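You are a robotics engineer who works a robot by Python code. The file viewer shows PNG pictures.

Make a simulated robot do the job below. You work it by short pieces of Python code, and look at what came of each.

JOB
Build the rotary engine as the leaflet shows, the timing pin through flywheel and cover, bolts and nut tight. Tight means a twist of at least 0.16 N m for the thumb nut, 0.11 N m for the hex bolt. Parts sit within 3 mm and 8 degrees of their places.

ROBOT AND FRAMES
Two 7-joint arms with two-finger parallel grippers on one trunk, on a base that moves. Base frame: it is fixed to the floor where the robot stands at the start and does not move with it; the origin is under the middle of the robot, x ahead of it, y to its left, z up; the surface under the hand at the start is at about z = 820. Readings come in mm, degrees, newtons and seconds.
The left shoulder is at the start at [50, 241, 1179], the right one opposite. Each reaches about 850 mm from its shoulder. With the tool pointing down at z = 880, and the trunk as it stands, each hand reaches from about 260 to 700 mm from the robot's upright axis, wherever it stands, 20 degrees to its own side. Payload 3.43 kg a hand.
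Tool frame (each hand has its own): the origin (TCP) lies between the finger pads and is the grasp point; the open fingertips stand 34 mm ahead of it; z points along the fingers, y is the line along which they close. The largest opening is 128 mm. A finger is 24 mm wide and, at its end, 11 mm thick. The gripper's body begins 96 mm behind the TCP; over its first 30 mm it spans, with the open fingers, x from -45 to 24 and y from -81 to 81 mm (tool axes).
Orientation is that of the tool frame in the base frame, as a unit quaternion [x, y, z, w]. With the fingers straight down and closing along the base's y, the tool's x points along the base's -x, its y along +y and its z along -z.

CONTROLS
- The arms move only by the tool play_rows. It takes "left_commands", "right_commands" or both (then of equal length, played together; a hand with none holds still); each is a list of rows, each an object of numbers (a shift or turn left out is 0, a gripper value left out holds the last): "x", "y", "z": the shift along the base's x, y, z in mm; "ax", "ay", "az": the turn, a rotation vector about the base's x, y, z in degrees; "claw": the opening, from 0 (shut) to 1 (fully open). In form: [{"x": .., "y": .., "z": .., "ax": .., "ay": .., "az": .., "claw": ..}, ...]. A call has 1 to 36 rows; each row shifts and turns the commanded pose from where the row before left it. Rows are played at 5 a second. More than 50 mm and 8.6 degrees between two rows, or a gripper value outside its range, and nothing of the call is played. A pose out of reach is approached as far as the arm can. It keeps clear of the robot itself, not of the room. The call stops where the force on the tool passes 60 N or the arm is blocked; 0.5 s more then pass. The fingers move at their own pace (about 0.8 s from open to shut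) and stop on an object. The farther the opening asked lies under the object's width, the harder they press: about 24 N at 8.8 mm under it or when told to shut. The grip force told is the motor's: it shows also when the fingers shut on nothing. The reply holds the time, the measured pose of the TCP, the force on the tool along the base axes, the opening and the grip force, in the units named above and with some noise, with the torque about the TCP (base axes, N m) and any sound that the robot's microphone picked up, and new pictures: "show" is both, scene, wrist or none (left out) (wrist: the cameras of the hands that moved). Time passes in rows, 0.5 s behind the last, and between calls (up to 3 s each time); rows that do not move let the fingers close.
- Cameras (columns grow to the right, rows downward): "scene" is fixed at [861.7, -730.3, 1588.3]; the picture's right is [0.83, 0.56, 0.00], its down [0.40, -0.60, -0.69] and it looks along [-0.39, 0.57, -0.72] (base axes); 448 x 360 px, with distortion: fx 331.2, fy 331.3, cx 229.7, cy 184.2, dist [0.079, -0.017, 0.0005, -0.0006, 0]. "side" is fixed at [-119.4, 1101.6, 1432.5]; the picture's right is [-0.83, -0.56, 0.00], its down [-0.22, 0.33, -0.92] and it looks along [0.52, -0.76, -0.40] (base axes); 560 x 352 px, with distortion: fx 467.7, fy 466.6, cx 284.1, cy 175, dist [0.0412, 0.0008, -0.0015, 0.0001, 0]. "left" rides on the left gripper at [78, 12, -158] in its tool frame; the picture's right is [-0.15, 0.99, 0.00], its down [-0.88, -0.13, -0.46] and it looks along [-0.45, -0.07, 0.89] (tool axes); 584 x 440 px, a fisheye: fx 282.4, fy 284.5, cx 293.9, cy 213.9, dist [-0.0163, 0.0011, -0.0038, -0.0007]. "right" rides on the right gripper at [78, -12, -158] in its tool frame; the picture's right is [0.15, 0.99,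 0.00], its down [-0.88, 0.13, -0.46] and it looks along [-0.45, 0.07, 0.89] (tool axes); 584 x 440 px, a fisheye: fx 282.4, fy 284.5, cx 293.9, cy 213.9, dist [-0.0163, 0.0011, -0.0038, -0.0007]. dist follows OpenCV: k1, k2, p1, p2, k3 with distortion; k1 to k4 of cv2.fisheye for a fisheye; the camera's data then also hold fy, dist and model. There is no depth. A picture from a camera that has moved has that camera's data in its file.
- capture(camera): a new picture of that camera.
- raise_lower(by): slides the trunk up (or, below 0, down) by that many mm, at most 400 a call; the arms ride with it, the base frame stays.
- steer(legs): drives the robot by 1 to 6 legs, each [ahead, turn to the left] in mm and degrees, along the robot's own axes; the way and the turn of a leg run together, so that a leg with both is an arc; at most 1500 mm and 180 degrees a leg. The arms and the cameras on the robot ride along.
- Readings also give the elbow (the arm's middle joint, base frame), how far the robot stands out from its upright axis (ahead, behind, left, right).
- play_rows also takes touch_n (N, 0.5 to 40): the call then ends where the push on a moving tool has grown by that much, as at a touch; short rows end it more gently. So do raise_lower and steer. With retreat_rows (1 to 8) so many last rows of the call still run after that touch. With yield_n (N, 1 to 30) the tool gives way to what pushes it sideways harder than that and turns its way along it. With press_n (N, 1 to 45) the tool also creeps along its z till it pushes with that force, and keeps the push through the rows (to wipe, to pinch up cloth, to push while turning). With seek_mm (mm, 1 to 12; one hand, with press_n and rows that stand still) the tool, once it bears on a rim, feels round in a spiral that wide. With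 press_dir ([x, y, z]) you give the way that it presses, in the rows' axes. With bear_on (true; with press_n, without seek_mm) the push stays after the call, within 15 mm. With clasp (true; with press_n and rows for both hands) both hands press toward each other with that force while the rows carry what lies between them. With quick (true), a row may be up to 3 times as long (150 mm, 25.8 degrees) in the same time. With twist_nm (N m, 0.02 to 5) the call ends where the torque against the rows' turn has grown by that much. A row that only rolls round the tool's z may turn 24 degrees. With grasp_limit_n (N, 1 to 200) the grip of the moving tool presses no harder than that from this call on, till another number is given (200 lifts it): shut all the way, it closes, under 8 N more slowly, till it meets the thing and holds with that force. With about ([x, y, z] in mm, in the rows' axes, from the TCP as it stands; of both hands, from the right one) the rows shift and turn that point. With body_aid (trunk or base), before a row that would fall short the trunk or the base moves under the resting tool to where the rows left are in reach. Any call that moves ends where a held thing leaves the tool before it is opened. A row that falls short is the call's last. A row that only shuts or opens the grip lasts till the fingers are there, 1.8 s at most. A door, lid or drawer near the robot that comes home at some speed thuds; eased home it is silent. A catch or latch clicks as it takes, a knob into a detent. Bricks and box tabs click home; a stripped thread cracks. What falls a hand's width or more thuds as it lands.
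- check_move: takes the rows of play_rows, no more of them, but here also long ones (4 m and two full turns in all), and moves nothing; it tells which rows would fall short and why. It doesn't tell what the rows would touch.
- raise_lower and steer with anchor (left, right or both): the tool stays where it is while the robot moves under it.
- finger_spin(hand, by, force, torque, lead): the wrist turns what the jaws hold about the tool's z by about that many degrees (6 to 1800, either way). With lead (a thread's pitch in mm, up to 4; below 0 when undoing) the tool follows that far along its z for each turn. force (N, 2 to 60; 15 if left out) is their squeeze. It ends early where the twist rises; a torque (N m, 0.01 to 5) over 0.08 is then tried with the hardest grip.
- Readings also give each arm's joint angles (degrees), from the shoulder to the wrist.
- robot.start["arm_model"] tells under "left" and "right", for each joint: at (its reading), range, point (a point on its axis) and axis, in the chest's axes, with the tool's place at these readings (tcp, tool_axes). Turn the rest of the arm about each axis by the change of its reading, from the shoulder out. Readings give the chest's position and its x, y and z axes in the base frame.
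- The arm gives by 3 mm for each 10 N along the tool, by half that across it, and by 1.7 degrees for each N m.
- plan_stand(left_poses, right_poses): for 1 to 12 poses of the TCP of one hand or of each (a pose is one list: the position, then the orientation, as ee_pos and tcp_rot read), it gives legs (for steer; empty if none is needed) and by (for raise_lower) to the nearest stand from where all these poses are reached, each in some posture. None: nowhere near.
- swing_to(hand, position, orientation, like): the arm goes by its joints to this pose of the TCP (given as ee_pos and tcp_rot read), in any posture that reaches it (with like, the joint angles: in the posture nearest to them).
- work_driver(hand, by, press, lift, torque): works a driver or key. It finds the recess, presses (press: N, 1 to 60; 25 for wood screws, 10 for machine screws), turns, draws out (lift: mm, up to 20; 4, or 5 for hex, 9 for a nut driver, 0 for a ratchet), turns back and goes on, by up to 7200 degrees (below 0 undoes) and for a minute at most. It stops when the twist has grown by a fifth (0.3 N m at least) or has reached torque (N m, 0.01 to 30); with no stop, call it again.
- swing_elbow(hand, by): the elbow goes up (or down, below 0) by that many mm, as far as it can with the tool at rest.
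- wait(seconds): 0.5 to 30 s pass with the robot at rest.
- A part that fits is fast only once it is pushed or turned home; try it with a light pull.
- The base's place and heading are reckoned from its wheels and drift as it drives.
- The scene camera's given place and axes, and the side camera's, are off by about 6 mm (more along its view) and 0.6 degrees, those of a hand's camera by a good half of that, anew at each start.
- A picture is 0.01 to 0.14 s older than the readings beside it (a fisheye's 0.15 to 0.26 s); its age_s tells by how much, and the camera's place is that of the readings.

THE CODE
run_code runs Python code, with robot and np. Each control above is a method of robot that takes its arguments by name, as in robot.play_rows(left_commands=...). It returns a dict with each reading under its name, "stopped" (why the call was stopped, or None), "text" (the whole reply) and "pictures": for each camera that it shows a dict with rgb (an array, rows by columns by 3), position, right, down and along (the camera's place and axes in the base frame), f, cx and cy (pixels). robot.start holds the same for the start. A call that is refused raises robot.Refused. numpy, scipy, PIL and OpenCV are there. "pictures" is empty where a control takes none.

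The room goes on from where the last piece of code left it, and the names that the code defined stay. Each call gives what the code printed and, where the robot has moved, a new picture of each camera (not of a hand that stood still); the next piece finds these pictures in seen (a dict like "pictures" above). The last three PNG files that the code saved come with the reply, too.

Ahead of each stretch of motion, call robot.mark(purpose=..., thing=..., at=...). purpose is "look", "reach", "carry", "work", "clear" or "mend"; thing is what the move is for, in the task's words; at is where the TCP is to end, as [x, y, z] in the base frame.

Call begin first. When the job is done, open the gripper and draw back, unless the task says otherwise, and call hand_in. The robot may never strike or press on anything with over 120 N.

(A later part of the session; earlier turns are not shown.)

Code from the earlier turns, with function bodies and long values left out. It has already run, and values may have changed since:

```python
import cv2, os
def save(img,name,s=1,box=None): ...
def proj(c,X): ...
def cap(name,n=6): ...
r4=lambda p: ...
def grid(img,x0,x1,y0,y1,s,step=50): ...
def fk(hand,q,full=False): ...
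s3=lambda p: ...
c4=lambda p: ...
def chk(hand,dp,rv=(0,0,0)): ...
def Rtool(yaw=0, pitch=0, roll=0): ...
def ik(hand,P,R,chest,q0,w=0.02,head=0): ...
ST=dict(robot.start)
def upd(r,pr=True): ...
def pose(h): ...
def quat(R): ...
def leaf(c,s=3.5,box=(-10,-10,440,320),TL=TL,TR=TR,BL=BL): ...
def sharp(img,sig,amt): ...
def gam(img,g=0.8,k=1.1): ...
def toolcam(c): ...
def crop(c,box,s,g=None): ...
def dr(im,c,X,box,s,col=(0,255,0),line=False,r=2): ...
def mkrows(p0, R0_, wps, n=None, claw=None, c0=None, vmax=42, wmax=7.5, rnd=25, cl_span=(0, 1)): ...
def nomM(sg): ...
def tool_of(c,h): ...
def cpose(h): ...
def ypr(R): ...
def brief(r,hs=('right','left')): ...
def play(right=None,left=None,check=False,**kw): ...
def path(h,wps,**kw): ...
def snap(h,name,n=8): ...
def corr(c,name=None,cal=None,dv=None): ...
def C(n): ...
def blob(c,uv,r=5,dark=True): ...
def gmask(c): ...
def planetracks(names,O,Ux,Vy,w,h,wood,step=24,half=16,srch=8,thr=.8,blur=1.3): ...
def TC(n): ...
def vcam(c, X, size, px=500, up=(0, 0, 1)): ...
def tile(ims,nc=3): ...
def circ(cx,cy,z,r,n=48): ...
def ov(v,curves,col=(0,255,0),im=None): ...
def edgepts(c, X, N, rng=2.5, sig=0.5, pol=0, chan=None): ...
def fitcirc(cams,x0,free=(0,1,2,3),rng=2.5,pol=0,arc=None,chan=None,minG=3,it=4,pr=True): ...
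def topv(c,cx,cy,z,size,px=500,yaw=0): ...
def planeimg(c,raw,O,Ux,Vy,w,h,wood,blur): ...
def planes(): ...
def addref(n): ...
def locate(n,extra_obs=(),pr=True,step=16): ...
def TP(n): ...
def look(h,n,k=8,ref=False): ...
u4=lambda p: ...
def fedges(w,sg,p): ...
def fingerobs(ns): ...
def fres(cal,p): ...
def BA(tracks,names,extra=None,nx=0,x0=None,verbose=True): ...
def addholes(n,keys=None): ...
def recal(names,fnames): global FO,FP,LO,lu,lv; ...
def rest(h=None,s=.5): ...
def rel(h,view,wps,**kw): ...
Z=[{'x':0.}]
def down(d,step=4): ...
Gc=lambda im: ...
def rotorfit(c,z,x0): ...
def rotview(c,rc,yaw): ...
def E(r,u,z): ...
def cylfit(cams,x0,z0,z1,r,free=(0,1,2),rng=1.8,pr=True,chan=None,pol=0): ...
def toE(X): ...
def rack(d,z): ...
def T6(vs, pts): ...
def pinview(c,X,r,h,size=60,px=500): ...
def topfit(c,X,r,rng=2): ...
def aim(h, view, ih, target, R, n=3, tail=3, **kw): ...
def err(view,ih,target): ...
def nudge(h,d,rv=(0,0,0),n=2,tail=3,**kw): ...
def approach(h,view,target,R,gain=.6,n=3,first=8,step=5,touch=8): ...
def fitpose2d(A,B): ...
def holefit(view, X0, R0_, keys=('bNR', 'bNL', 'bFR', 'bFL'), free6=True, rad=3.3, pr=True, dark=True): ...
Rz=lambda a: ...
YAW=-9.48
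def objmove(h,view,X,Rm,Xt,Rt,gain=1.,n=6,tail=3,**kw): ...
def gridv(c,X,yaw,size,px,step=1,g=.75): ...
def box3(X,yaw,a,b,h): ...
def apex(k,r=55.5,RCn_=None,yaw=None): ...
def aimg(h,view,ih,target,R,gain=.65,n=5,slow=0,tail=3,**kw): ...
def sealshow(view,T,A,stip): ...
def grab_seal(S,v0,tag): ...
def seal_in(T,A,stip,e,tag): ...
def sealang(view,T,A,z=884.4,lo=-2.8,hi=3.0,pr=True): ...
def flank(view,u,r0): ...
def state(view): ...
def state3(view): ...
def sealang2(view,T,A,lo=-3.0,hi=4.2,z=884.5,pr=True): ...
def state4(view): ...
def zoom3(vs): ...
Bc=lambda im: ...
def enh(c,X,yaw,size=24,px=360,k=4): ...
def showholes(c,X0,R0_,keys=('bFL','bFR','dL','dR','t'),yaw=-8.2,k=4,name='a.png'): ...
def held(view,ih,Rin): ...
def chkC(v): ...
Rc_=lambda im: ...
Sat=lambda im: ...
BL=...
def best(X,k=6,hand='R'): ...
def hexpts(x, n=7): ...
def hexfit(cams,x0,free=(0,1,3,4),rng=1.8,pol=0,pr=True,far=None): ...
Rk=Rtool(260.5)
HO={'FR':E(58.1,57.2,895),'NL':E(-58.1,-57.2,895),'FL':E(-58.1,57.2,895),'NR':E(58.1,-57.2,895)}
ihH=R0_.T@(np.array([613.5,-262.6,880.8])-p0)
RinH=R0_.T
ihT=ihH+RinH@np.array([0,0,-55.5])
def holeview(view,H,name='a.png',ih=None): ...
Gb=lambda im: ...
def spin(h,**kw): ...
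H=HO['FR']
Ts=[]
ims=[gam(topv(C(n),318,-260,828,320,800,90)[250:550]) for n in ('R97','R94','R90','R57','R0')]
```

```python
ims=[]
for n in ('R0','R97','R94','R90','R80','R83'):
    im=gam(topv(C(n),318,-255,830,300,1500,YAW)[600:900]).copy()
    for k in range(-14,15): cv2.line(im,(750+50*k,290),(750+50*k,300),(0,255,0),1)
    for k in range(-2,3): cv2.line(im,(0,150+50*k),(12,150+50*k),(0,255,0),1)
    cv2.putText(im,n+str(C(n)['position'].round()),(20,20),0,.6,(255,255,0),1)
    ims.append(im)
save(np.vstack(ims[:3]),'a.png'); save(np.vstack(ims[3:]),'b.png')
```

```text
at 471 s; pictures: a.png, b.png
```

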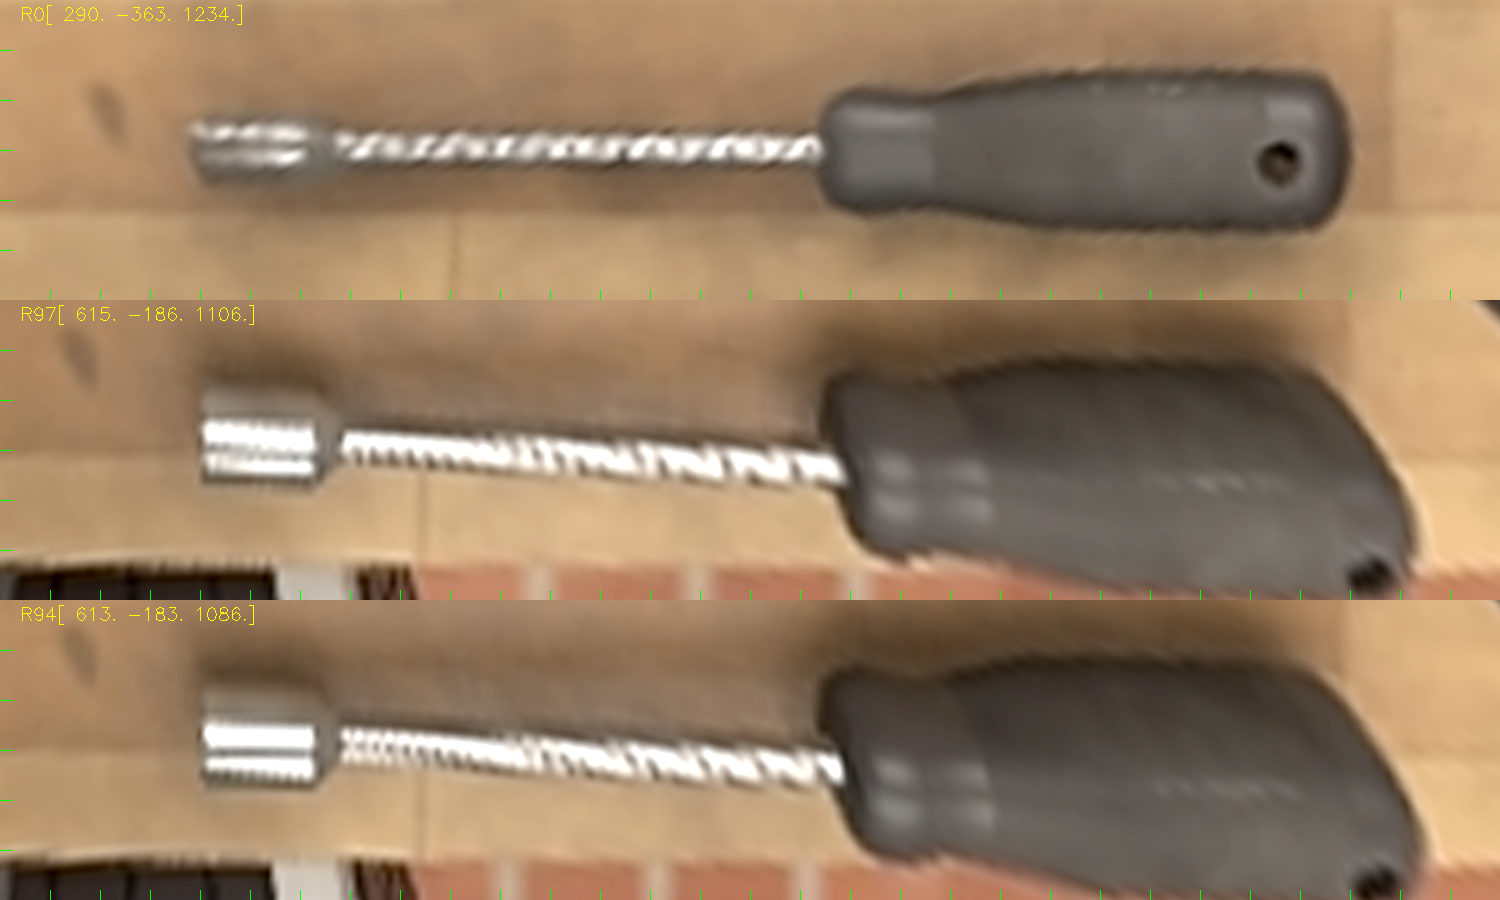

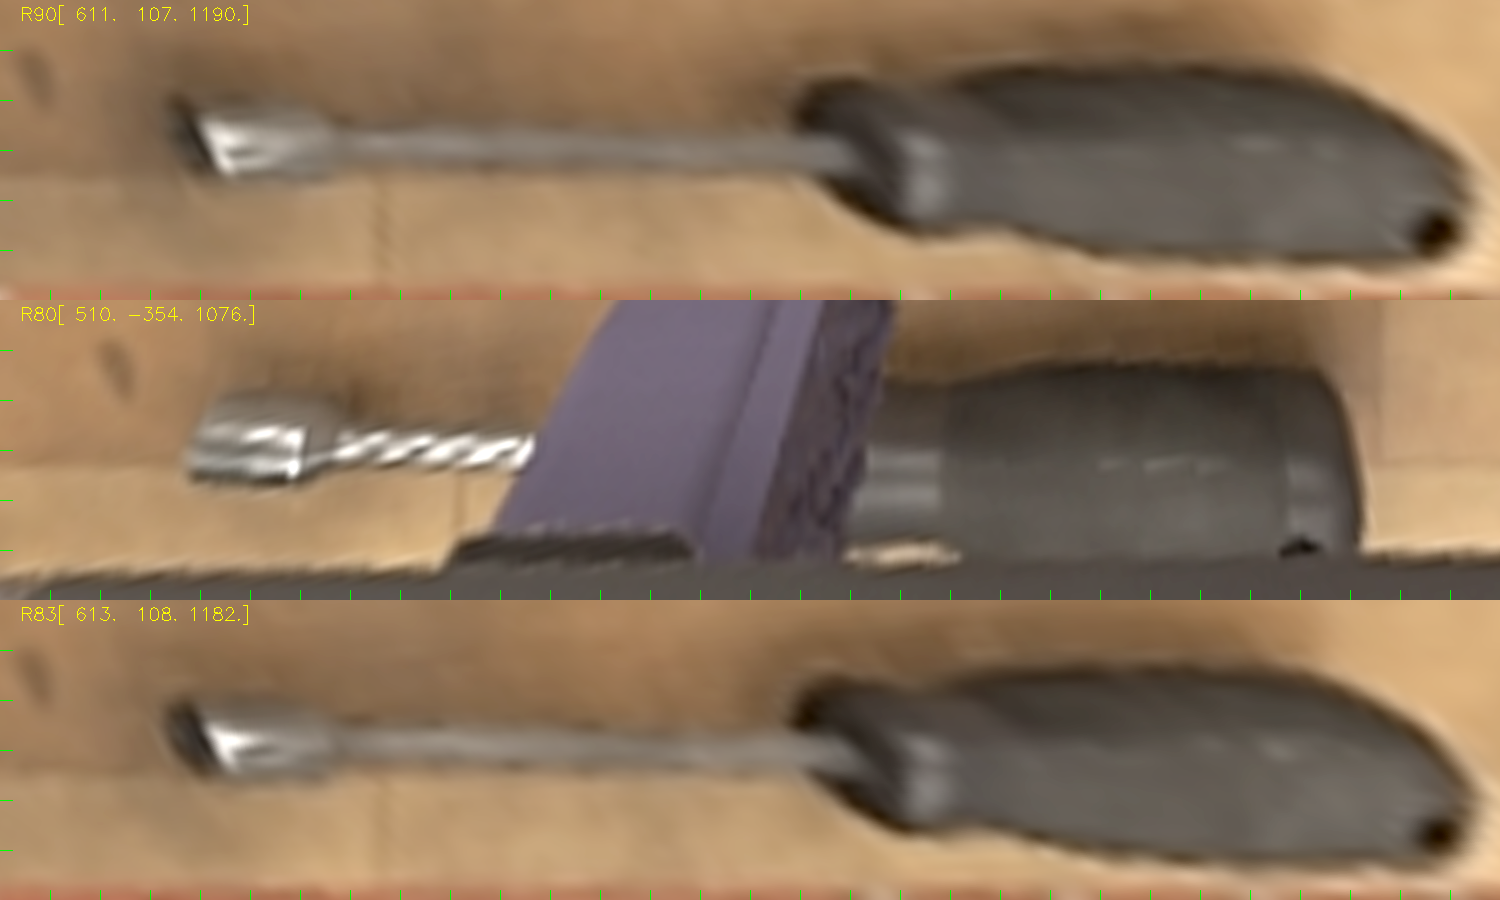

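```python
def to_rack(view,B,name,i):
    robot.mark(purpose='reach',thing='hex bolt %d'%i,at=[float(B[0]),float(B[1]),909.5])
    p,R=TP(view)
    wps=[(p+[0,0,35],None)]+VIA+[([B[0],B[1]+30,948],Rk),([B[0],B[1]+1.5,936],Rk),([B[0],B[1]+1.5,926],Rk)]
    rows=rel('right',view,wps,rnd=22,claw=28,cl_span=(.2,.6))
    P=p+np.cumsum([[r['x'],r['y'],r['z']] for r in rows],0); print(P.round(0).tolist())
    r=play(right=rows+Z*3,check=True)
    if r is None: return
    look('right',name); x=hexfit([C(name)],[*B,5,-9.5],free=(0,1,3,4),pol=1,far=0.6)
    save(gam(vcam(C(name),B-[0,0,10],70,500)['rgb']),'a.png'); return x
robot.mark(purpose='clear',thing='hex bolt 1',at=[581,40,965])
play(right=[{'claw':22/128}]+Z)
look('right','R112')
BL[1]=np.array([607.7,-297.15,880.8]); VIA=[]
x=to_rack('R112',BL[1],'R113',2)
```

```text
t=471.5 stopped=None
 right p=[580.6  39.9 930.7] ypr=[-138.25   -0.09   -0.1 ] F=[0.5, -1.0, -0.1] T=[0.0, 0.0, 0.0] w=22.1 gf=0.2 q=[ 81  24 -81 103 -97  97  48]
 right joints allow a turn about the tool's z of: [120.0, -220.0]
R112 pts 117 med 0.16 dv [-0.    0.8  -0.13 -0.09 -0.06  0.08] TCP [580.87  40.35 930.58] ypr [-138.16   -0.07    0.01]
[[581.0, 40.0, 941.0], [581.0, 33.0, 963.0], [585.0, -2.0, 963.0], [588.0, -41.0, 961.0], [591.0, -79.0, 959.0], [595.0, -117.0, 957.0], [598.0, -156.0, 954.0], [601.0, -194.0, 952.0], [605.0, -232.0, 950.0], [607.0, -270.0, 946.0], [608.0, -292.0, 933.0], [608.0, -296.0, 926.0]]
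t=474.6 stopped=None
 right p=[ 607.5 -295.   927.3] ypr=[-99.56  -0.17   0.25] F=[0.0, -0.1, -0.9] T=[-0.01, 0.03, -0.01] w=28.0 gf=0.0 q=[ 73  80 -74 115 -93  91 -35]
 right joints allow a turn about the tool's z of: [200.0, -130.0]
R113 pts 90 med 0.19 dv [-0.28 -0.56  0.12 -0.13 -0.03  0.03] TCP [ 607.33 -295.91  927.63] ypr [-99.52  -0.04   0.3 ]
hex [ 607.67 -297.05  880.8     5.03   -6.3 ] n 28 med 0.12
at 475 s; pictures: scene, right, side, a.png
```

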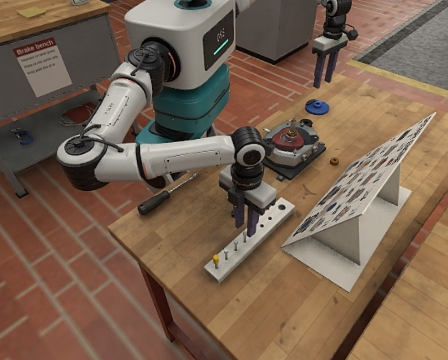

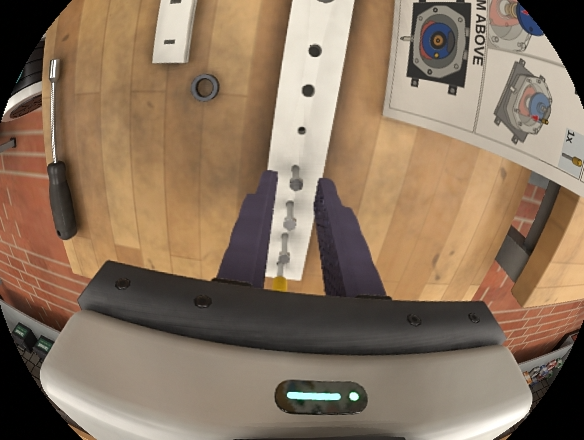

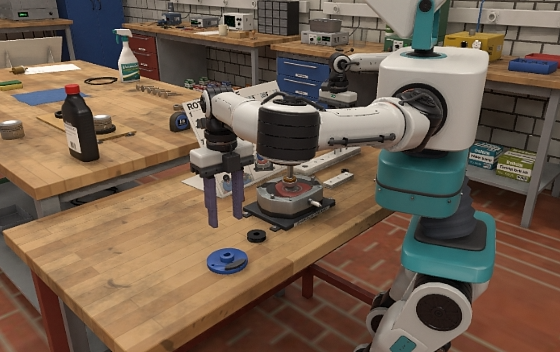

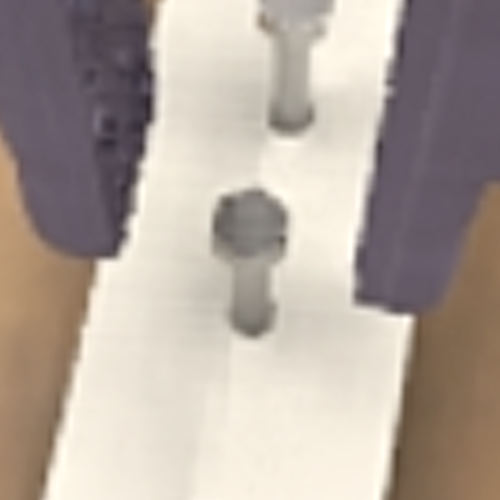

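```python
approach('right','R113',[607.7,-297.1,909.4],Rk,gain=.6,first=8,step=3.5,touch=6)
look('right','R114'); x=hexfit([C('R114')],[*BL[1],5,-9.5],free=(0,1,3,4),pol=1,far=0.6)
```

```text
t=476.4 stopped=None
 right p=[ 607.7 -295.1  908.3] ypr=[-99.51   0.19   0.05] F=[0.5, 0.1, 0.7] T=[0.03, 0.02, 0.0] w=28.0 gf=0.1 q=[ 71  80 -75 114 -95  88 -35]
 right joints allow a turn about the tool's z of: [200.0, -130.0]
R114 pts 88 med 0.22 dv [-0.37 -0.6  -1.4  -0.08  0.04 -0.04] TCP [ 607.21 -295.89  906.98] ypr [-99.55   0.28   0.02]
hex [ 607.63 -297.1   880.8     5.04   -3.67] n 28 med 0.07
at 476 s; pictures: scene, right, side
```

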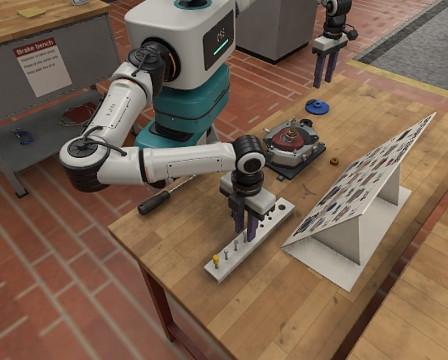

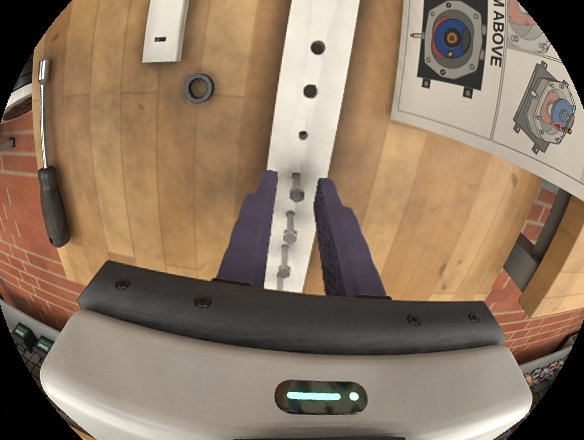

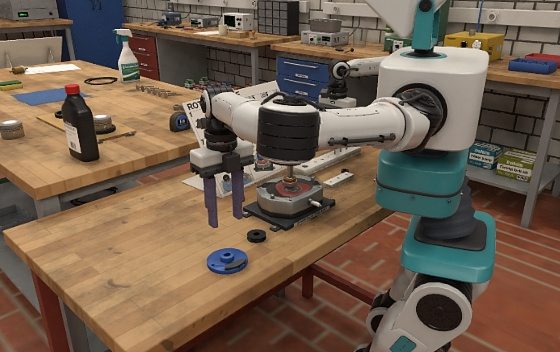

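```python
play(right=[dict(x=0.2,y=-0.8,z=1.8,claw=20/128),{'claw':0.}]+Z*2)
look('right','R115')
def inhand_bolt(view,B):
    global ihH,RinH,ihT
    p0,R0_=TP(view); ihH=R0_.T@(B-p0); RinH=R0_.T; ihT=ihH+RinH@np.array([0,0,-55.5]); print('ihH',ihH,'ihT',ihT)
    X,Rm=held(view,ihH,RinH); v=vcam(C(view),X+Rm@[0,0,-20],36,720); im=gam(v['rgb']).copy()
    for dz,rr,col in ((-37.5,3.3,(0,255,0)),(0,5.3,(255,0,0))):
        for u in proj(v,circ(*(X+Rm@[0,0,dz]),rr,n=36)): cv2.circle(im,(int(round(u[0])),int(round(u[1]))),1,col,-1)
    save(im,'a.png')
inhand_bolt('R115',np.array([607.65,-297.1,880.8]))
```

```text
t=477.5 stopped=None
 right p=[ 607.  -296.6  909.6] ypr=[-99.52   0.28  -0.02] F=[-0.1, -0.2, 0.0] T=[-0.02, 0.0, 0.03] w=8.9 gf=24.1 q=[ 71  80 -75 114 -94  88 -35]
 right joints allow a turn about the tool's z of: [200.0, -130.0]
R115 pts 89 med 0.29 dv [-0.34 -0.31 -0.54 -0.07 -0.04 -0.01] TCP [ 606.77 -297.09  909.13] ypr [-99.53   0.34   0.04]
ihH [ 0.309  0.852 28.334] ihT [ 0.642  0.813 83.833]
at 478 s; pictures: scene, right, side, a.png
```

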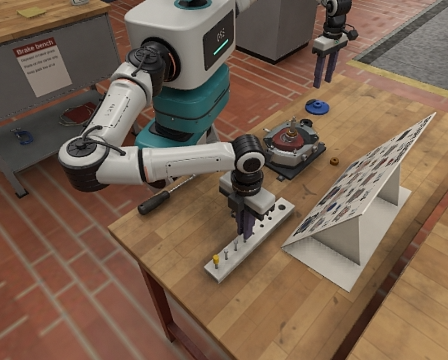

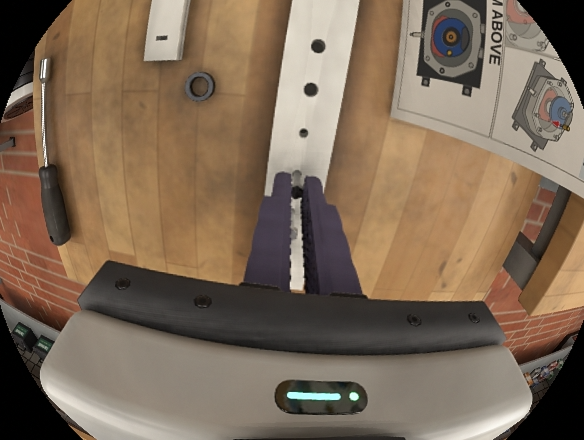

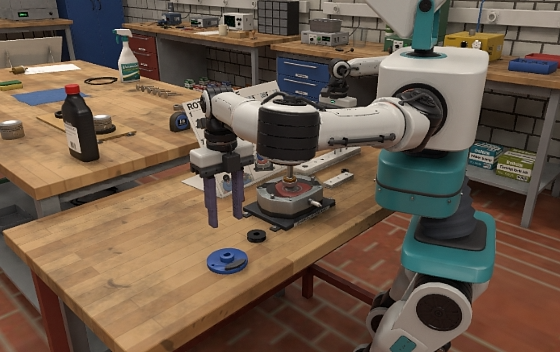

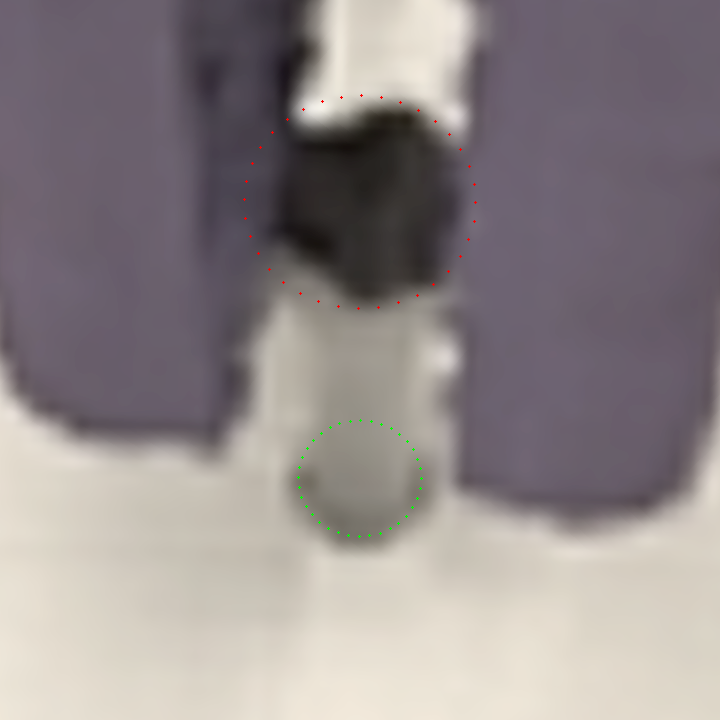

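```python
def carry_bolt(view,key,name,i,via,off=(0.2,-1.4)):
    H=HO[key]; robot.mark(purpose='carry',thing='hex bolt %d'%i,at=[float(H[0]),float(H[1]),934.])
    p,R=TP(view); Rt=Rk; pt=H+[off[0],off[1],5.5]-Rt@ihT
    rows=[{'z':z} for z in (4,9,14)]
    rows+=mkrows(p+[0,0,27],R,[(p+[0,0,52],None)]+[(v,Rt) for v in via]+[(pt+[0,-8,20],Rt),(pt+[0,0,14],Rt)],rnd=22)+down(14,3.5)
    P=p+np.cumsum([[r.get('x',0),r.get('y',0),r['z']] for r in rows],0); print(P.round(0).tolist())
    r=play(right=rows+Z*3,check=True)
    if r is None: return
    look('right',name); holeview(name,H,ih=ihT)
ihH[1]=0; ihT[1]=0
carry_bolt('R115','NL','R116',2,[[550,-150,1000],[478,50,1012]])
```

```text
[[607.0, -297.0, 913.0], [607.0, -297.0, 922.0], [607.0, -297.0, 936.0], [607.0, -297.0, 946.0], [601.0, -282.0, 965.0], [587.0, -246.0, 975.0], [573.0, -209.0, 984.0], [559.0, -173.0, 994.0], [545.0, -136.0, 1001.0], [531.0, -98.0, 1003.0], [518.0, -60.0, 1005.0], [504.0, -22.0, 1008.0], [490.0, 16.0, 1010.0], [479.0, 54.0, 1011.0], [481.0, 94.0, 1009.0], [484.0, 134.0, 1006.0], [486.0, 163.0, 1002.0], [487.0, 171.0, 998.0], [487.0, 171.0, 995.0], [487.0, 171.0, 991.0], [487.0, 171.0, 988.0], [487.0, 171.0, 984.0]]
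t=482.6 stopped=None
 right p=[488.2 171.6 984.6] ypr=[-99.48  -0.07  -0.11] F=[0.3, -0.5, 0.4] T=[0.03, 0.02, 0.01] w=8.9 gf=23.7 q=[ 93  -2 -85  93 -87  95  26]
 right joints allow a turn about the tool's z of: [160.0, -190.0]
R116 pts 151 med 0.14 dv [-0.4   0.3   0.23  0.12 -0.01 -0.05] TCP [487.8  172.24 984.65] ypr [-99.54  -0.19  -0.12]
tip-hole [ 1.21 -0.35  5.82]
at 483 s; pictures: scene, right, side, a.png
```

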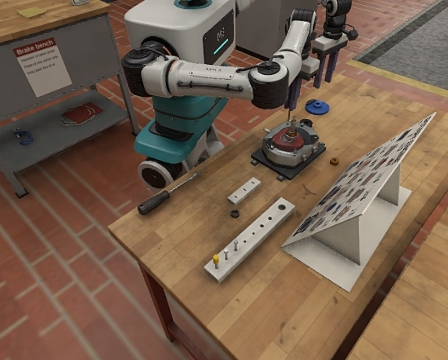

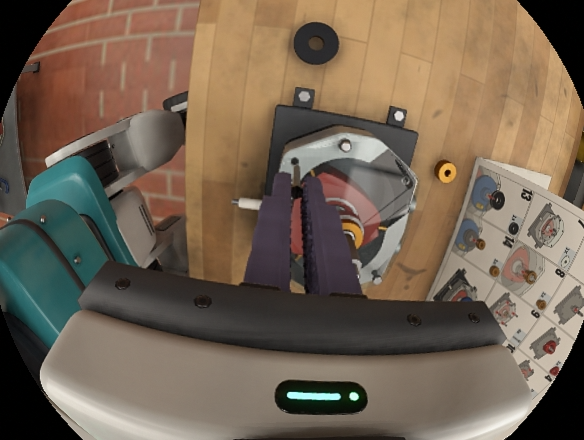

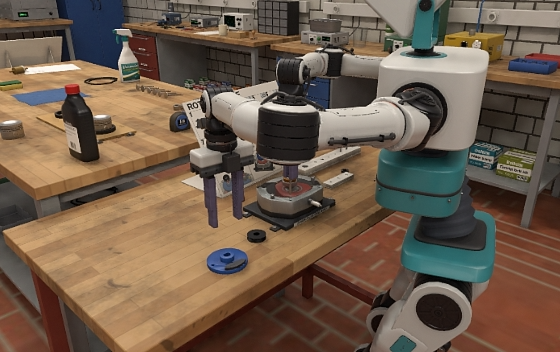

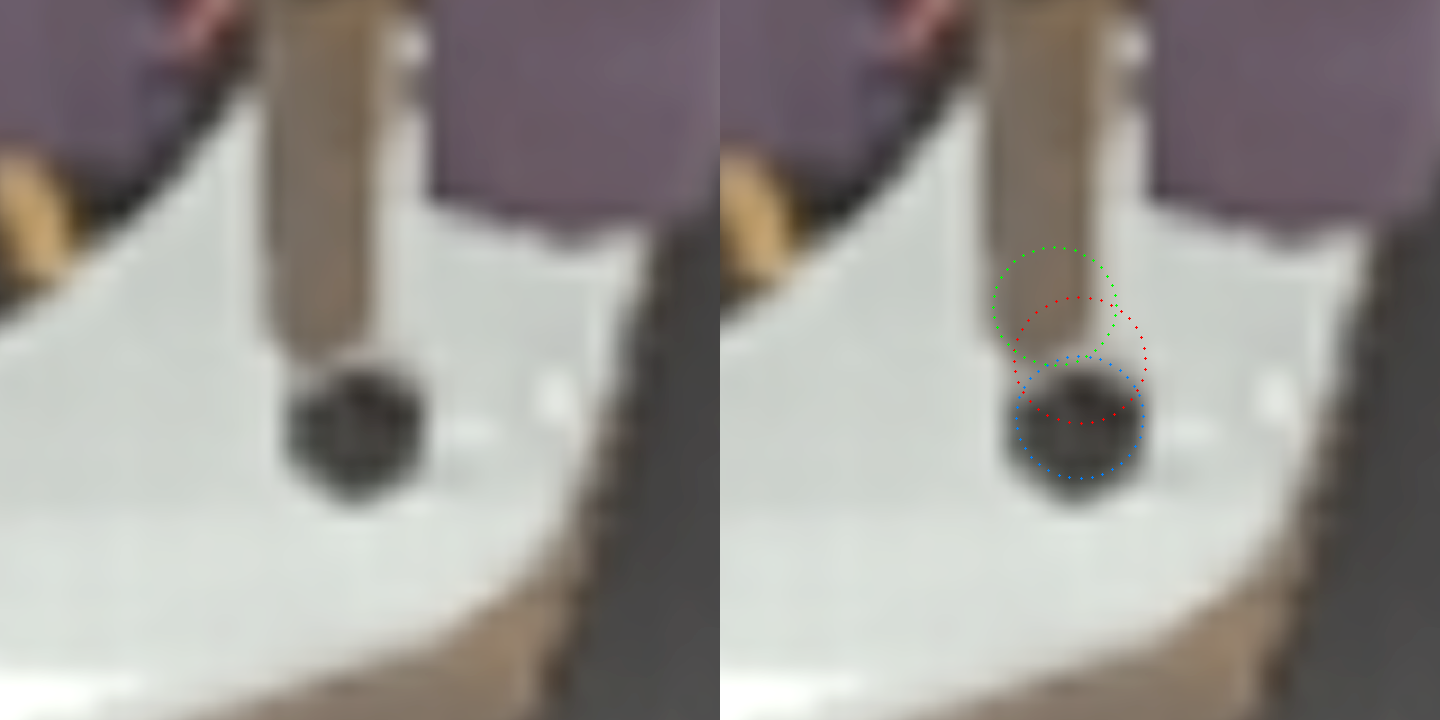

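```python
ihT[1]=0.75; HO['NL']=HO['NL']+[0.2,0.5,0]
nudge('right',[-1.4,0.8,-3.0],n=3,touch_n=4)
look('right','R117'); holeview('R117',HO['NL'],ih=ihT)
```

```text
t=484.0 stopped=None
 right p=[486.5 172.6 982.1] ypr=[-99.55  -0.24  -0.16] F=[0.0, -0.8, -0.9] T=[-0.03, 0.02, -0.04] w=8.9 gf=24.5 q=[ 92  -2 -85  93 -87  94  26]
 right joints allow a turn about the tool's z of: [160.0, -190.0]
R117 pts 153 med 0.14 dv [ 0.08  0.43 -0.75 -0.06 -0.03  0.03] TCP [486.72 172.88 981.47] ypr [-99.52  -0.19  -0.12]
tip-hole [ 0.69 -0.34  2.64]
at 484 s; pictures: scene, right, side, a.png
```

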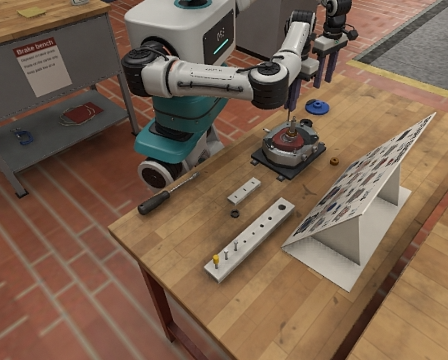

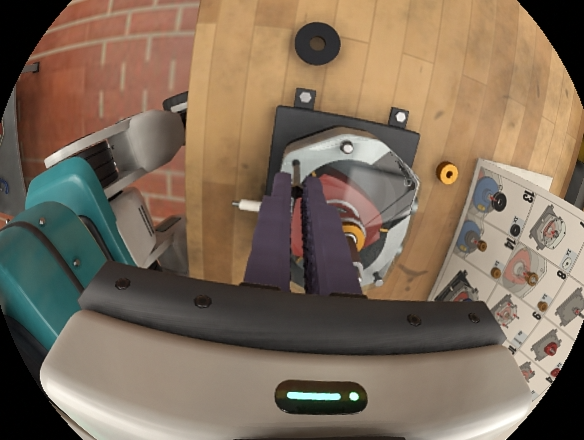

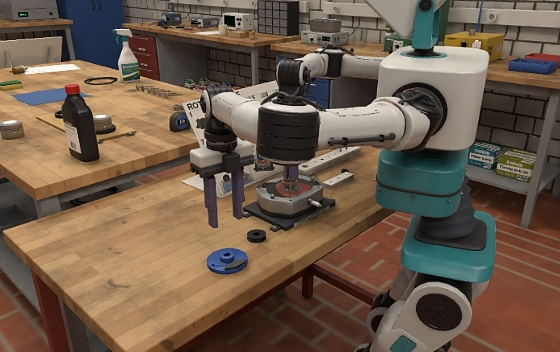

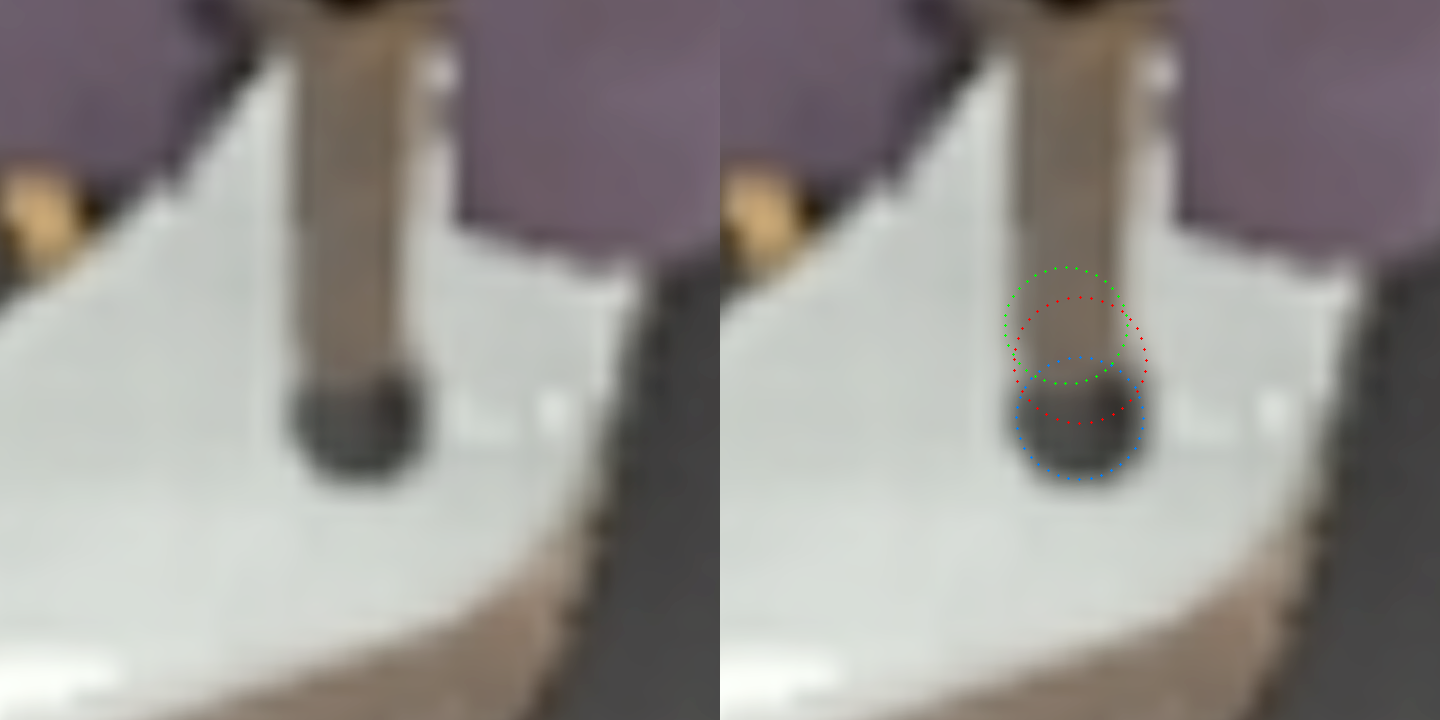

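```python
def insert_bolt(key,name,c1,c2=(0,0),depth=53):
    rows=[dict(x=c1[0]/2,y=c1[1]/2,z=-1.2)]*2+down(14,2.4)+[dict(x=c2[0]/4,y=c2[1]/4,z=-4.)]*4+down(depth-32.4,4)
    play(right=[dict(r) for r in rows]+Z*2,touch_n=5)
    look('right',name); p,R=TP(name); print('tip',(p+R@ihT-HO[key]).round(2),'head',(p+R@ihH-HO[key]).round(2))
    save(gam(vcam(C(name),HO[key]+[0,0,5],40,600)['rgb']),'a.png')
insert_bolt('NL','R118',(-0.4,0.3),(0.3,0.3))
```

```text
t=488.3 stopped=stopped in row 19 (right hand): the force on the tool changed by as much as was asked; the commanded pose now lies on the row's line, as far along as the tool got
 right p=[486.8 172.9 932.7] ypr=[-99.49  -0.29  -0.13] F=[-0.6, 0.1, 0.0] T=[-0.02, -0.01, 0.01] w=8.9 gf=23.7 q=[ 88  -2 -90  93 -92  90  26]
 right joints allow a turn about the tool's z of: [150.0, -190.0] | stopped in row 19 (right hand): the force on the tool changed by as much as was asked; the commanded pose now lies on the row's line, as far along as the tool got
R118 pts 91 med 0.22 dv [-0.32  0.09  0.53 -0.05 -0.06 -0.02] TCP [486.61 172.87 933.28] ypr [-99.51  -0.25  -0.06]
tip [  0.66  -0.27 -45.55] head [-0.11 -0.72  9.95]
at 488 s; pictures: scene, right, side, a.png
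```

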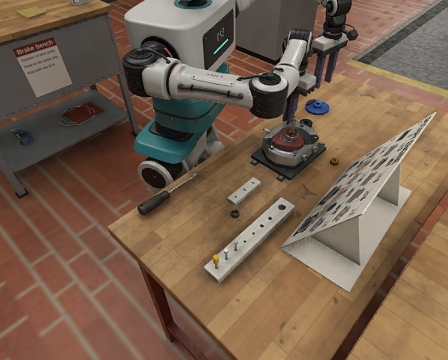

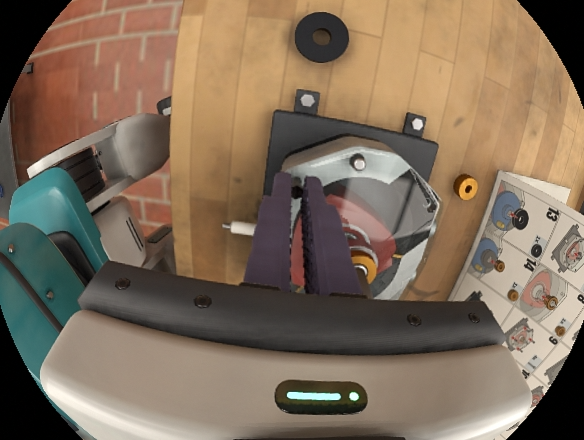

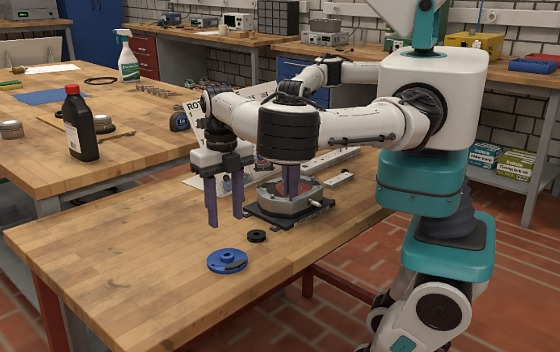

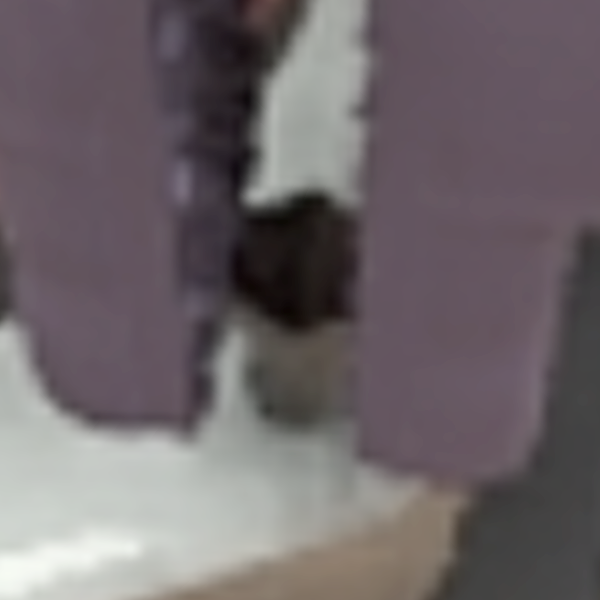

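```python
robot.mark(purpose='work',thing='hex bolt 2',at=[486.7,173,930.])
r=spin('right',by=1440,lead=0.75,torque=0.06,force=24); print(r['stopped'])
look('right','R119')
def headview(view,key,z=901.3):
    H=HO[key]; c=C(view); v=vcam(c,H+[0,0,5],32,600); im=gam(v['rgb']).copy()
    for XX,col in ((circ(H[0],H[1],z,5.4,n=24),(255,0,0)),(circ(H[0],H[1],885,3.3,n=24),(0,128,255))):
        for u in proj(v,XX): cv2.circle(im,(int(round(u[0])),int(round(u[1]))),1,col,-1)
    save(im,'a.png')
headview('R119','NL')
```

```text
t: 560.9
right_ee_pos: [488.0, 171.9, 929.9]
right_tcp_rot: [0.857, 0.515, 0.003, -0.007]
right_wrist_force: [0.6, 0.8, -0.3]
right_mean force: [-0.07, 0.2, 0.16]
right_wrist_torque: [-0.01, -0.01, 0.0]
right_grip_width: 16.2
right_grasp_force: 0.1
right_joint angles: [90.1, -1.3, -92.0, 94.0, -90.2, 87.2, 44.5]
right_elbow: [551.4, -123.5, 1176.7]
stops so far: 2, the hardest at 83 N
fingers rolled: 1158.0
strokes: 9
stopped: the twist at the wrist rose to the torque asked for
the twist at the wrist rose to the torque asked for
R119 pts 72 med 0.23 dv [ 0.07  1.74  0.17  0.03 -0.04 -0.02] TCP [486.47 172.91 930.1 ] ypr [-117.96   -0.67   -0.43]
at 561 s; pictures: scene, right, side, a.png
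```

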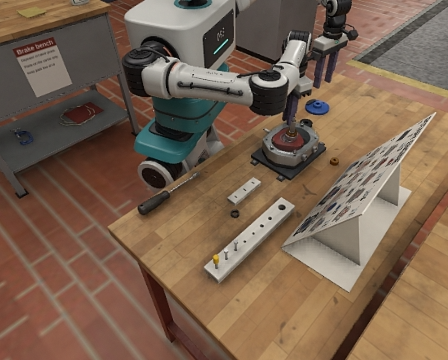

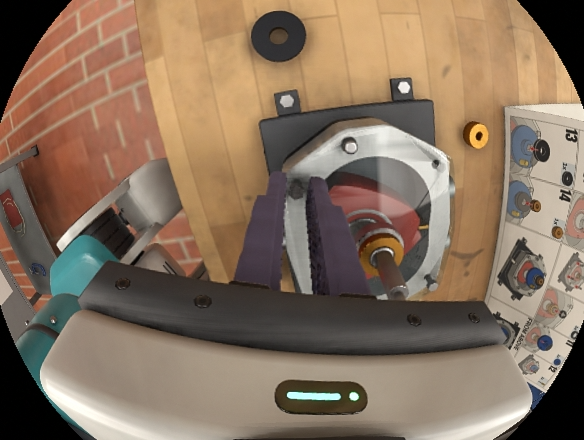

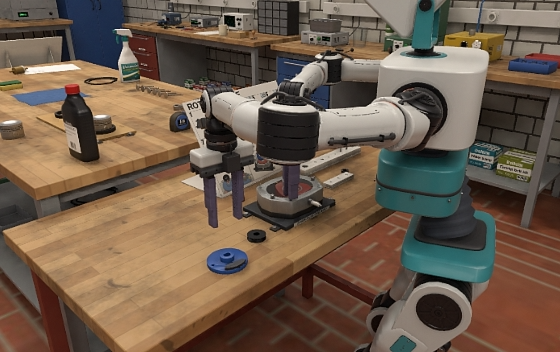

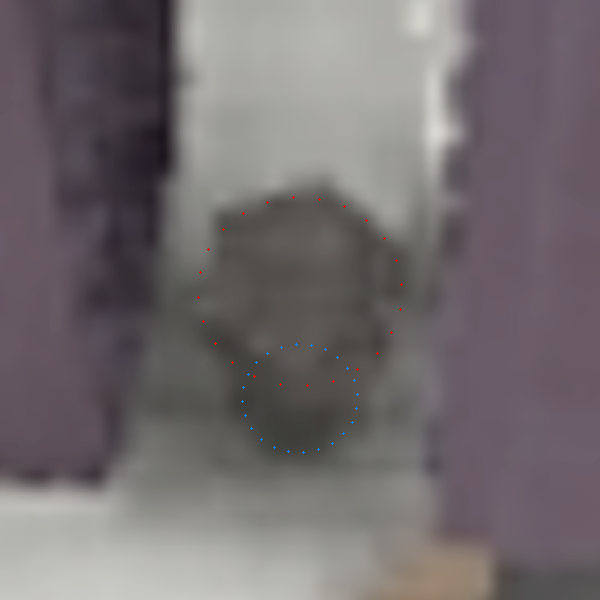

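```python
BL[2]=np.array([602.0,-331.8,880.8]); VIA=[([472,80,975],Rk),([545,-150,965],Rk)]
x=to_rack('R119',BL[2],'R120',3)
```

```text
[[486.0, 173.0, 941.0], [485.0, 165.0, 964.0], [480.0, 129.0, 970.0], [474.0, 91.0, 974.0], [481.0, 52.0, 974.0], [493.0, 12.0, 972.0], [506.0, -27.0, 970.0], [519.0, -67.0, 969.0], [531.0, -107.0, 967.0], [544.0, -147.0, 965.0], [558.0, -186.0, 961.0], [573.0, -224.0, 957.0], [588.0, -263.0, 952.0], [601.0, -302.0, 947.0], [602.0, -326.0, 933.0], [602.0, -330.0, 926.0]]
t=564.8 stopped=None
 right p=[ 602.7 -330.3  924.5] ypr=[-99.57  -0.06  -0.18] F=[0.1, -0.6, 0.8] T=[0.04, -0.01, -0.01] w=28.3 gf=0.0 q=[ 84  86 -87 114 -91  88 -41]
 right joints allow a turn about the tool's z of: [210.0, -130.0]
R120 pts 99 med 0.28 dv [-1.77 -0.23  0.2   0.02 -0.1   0.08] TCP [ 601.26 -330.46  924.66] ypr [-99.49  -0.1   -0.08]
hex [ 601.85 -331.79  880.8     5.02  -11.57] n 28 med 0.15
at 565 s; pictures: scene, right, side, a.png
```

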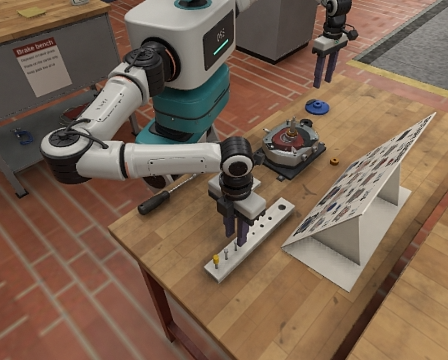

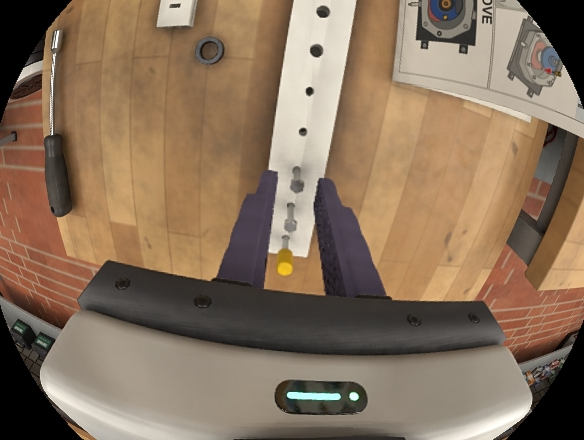

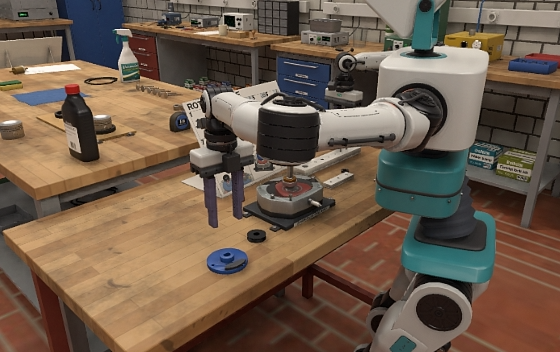

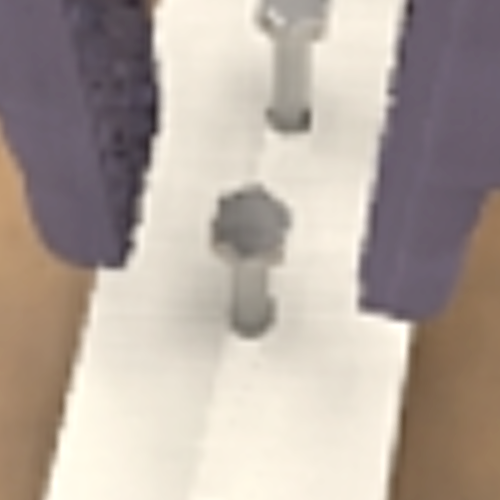

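```python
approach('right','R120',[601.9,-331.8,909.2],Rk,gain=.85,first=7,step=3,touch=6)
look('right','R121'); x=hexfit([C('R121')],[*BL[2],5,-9.5],free=(0,1,3,4),pol=1,far=0.6)
```

```text
t=566.6 stopped=None
 right p=[ 604.3 -333.   911.4] ypr=[-99.48  -0.01  -0.1 ] F=[-0.1, 0.3, -0.4] T=[0.01, 0.0, 0.0] w=28.3 gf=0.1 q=[ 83  86 -88 113 -92  86 -42]
 right joints allow a turn about the tool's z of: [210.0, -130.0]
R121 pts 92 med 0.29 dv [-1.78 -0.05 -1.01  0.03 -0.05 -0.01] TCP [ 602.58 -333.01  910.31] ypr [-99.49  -0.05  -0.06]
hex [ 601.89 -331.8   880.8     5.    -10.93] n 28 med 0.11
at 567 s; pictures: scene, right, side
```

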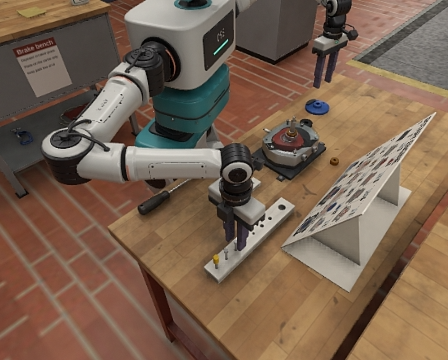

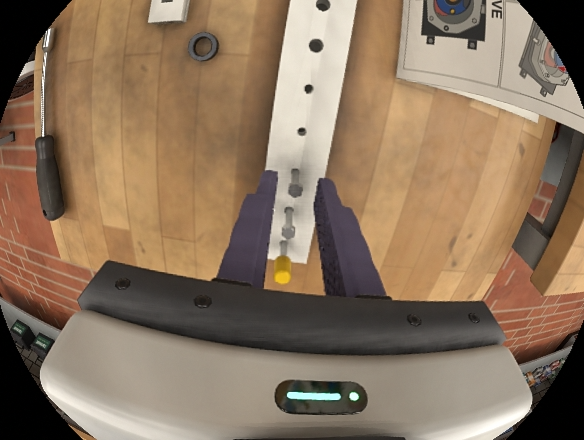

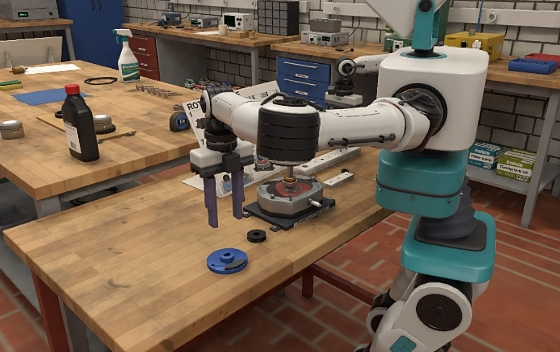

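```python
play(right=[dict(x=-0.4,y=0.6,z=-0.8,claw=20/128),{'claw':0.}]+Z*2)
look('right','R122')
inhand_bolt('R122',np.array([601.9,-331.8,880.8]))
```

```text
t=567.7 stopped=None
 right p=[ 602.8 -330.2  910.1] ypr=[-99.51  -0.1   -0.12] F=[0.8, -0.4, 0.4] T=[0.02, -0.01, -0.01] w=9.0 gf=23.6 q=[ 83  86 -88 113 -92  86 -42]
 right joints allow a turn about the tool's z of: [210.0, -130.0]
R122 pts 92 med 0.3 dv [-0.98 -1.47 -0.81 -0.13 -0.06  0.02] TCP [ 602.01 -332.03  909.51] ypr [-99.49   0.02  -0.04]
ihH [ 0.215 -0.128 28.715] ihT [ 0.235 -0.089 84.215]
at 568 s; pictures: scene, right, side, a.png
```

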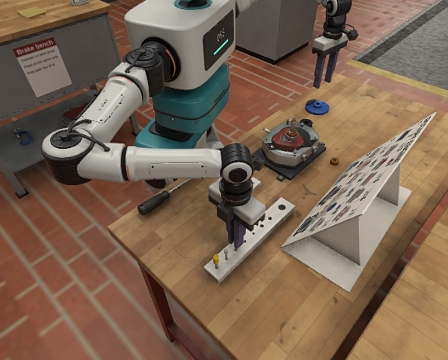

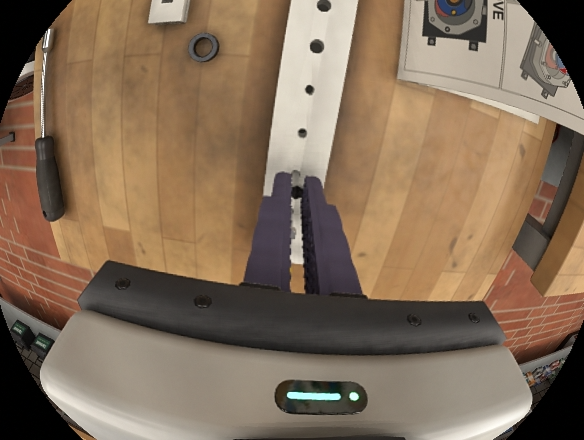

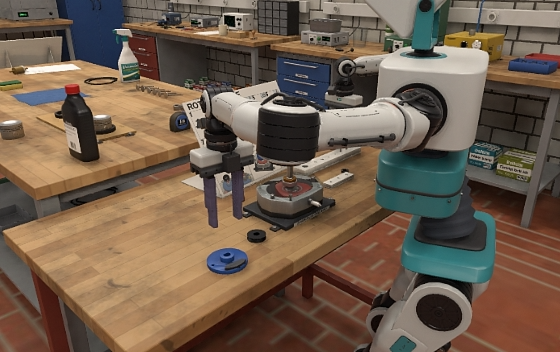

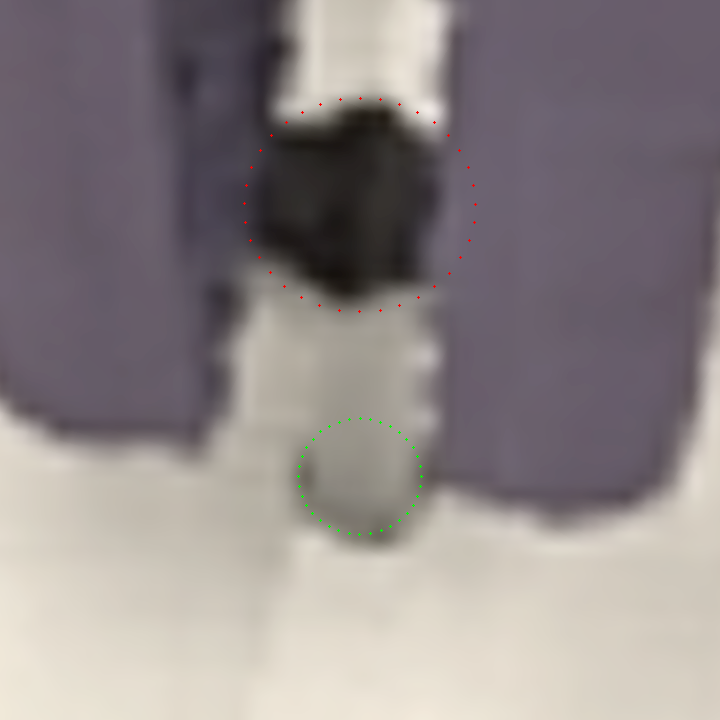

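```python
HO['FL']=HO['FL']+[0.1,0.3,0]
carry_bolt('R122','FL','R123',3,[[598,-120,1000],[598,60,1006]],off=(0,-0.3))
```

```text
[[602.0, -332.0, 914.0], [602.0, -332.0, 923.0], [602.0, -332.0, 937.0], [602.0, -332.0, 947.0], [602.0, -316.0, 964.0], [601.0, -277.0, 971.0], [600.0, -238.0, 979.0], [599.0, -199.0, 986.0], [599.0, -160.0, 993.0], [598.0, -121.0, 999.0], [598.0, -81.0, 1001.0], [598.0, -41.0, 1003.0], [598.0, -2.0, 1004.0], [598.0, 38.0, 1005.0], [598.0, 78.0, 1006.0], [599.0, 118.0, 1005.0], [599.0, 146.0, 1002.0], [600.0, 154.0, 999.0], [600.0, 154.0, 995.0], [600.0, 154.0, 992.0], [600.0, 154.0, 988.0], [600.0, 154.0, 985.0]]
t=572.8 stopped=None
 right p=[598.6 154.7 985.2] ypr=[-99.45  -0.    -0.2 ] F=[-0.4, -0.7, -1.2] T=[0.01, 0.06, -0.05] w=9.0 gf=24.1 q=[ 94   2 -87  76 -87  94   5]
 right joints allow a turn about the tool's z of: [170.0, -170.0]
R123 pts 176 med 0.14 dv [ 1.26  0.48 -0.42  0.07 -0.16  0.01] TCP [600.31 155.33 984.65] ypr [-99.45  -0.09  -0.06]
tip-hole [0.7  0.74 5.44]
at 573 s; pictures: scene, right, side, a.png
```

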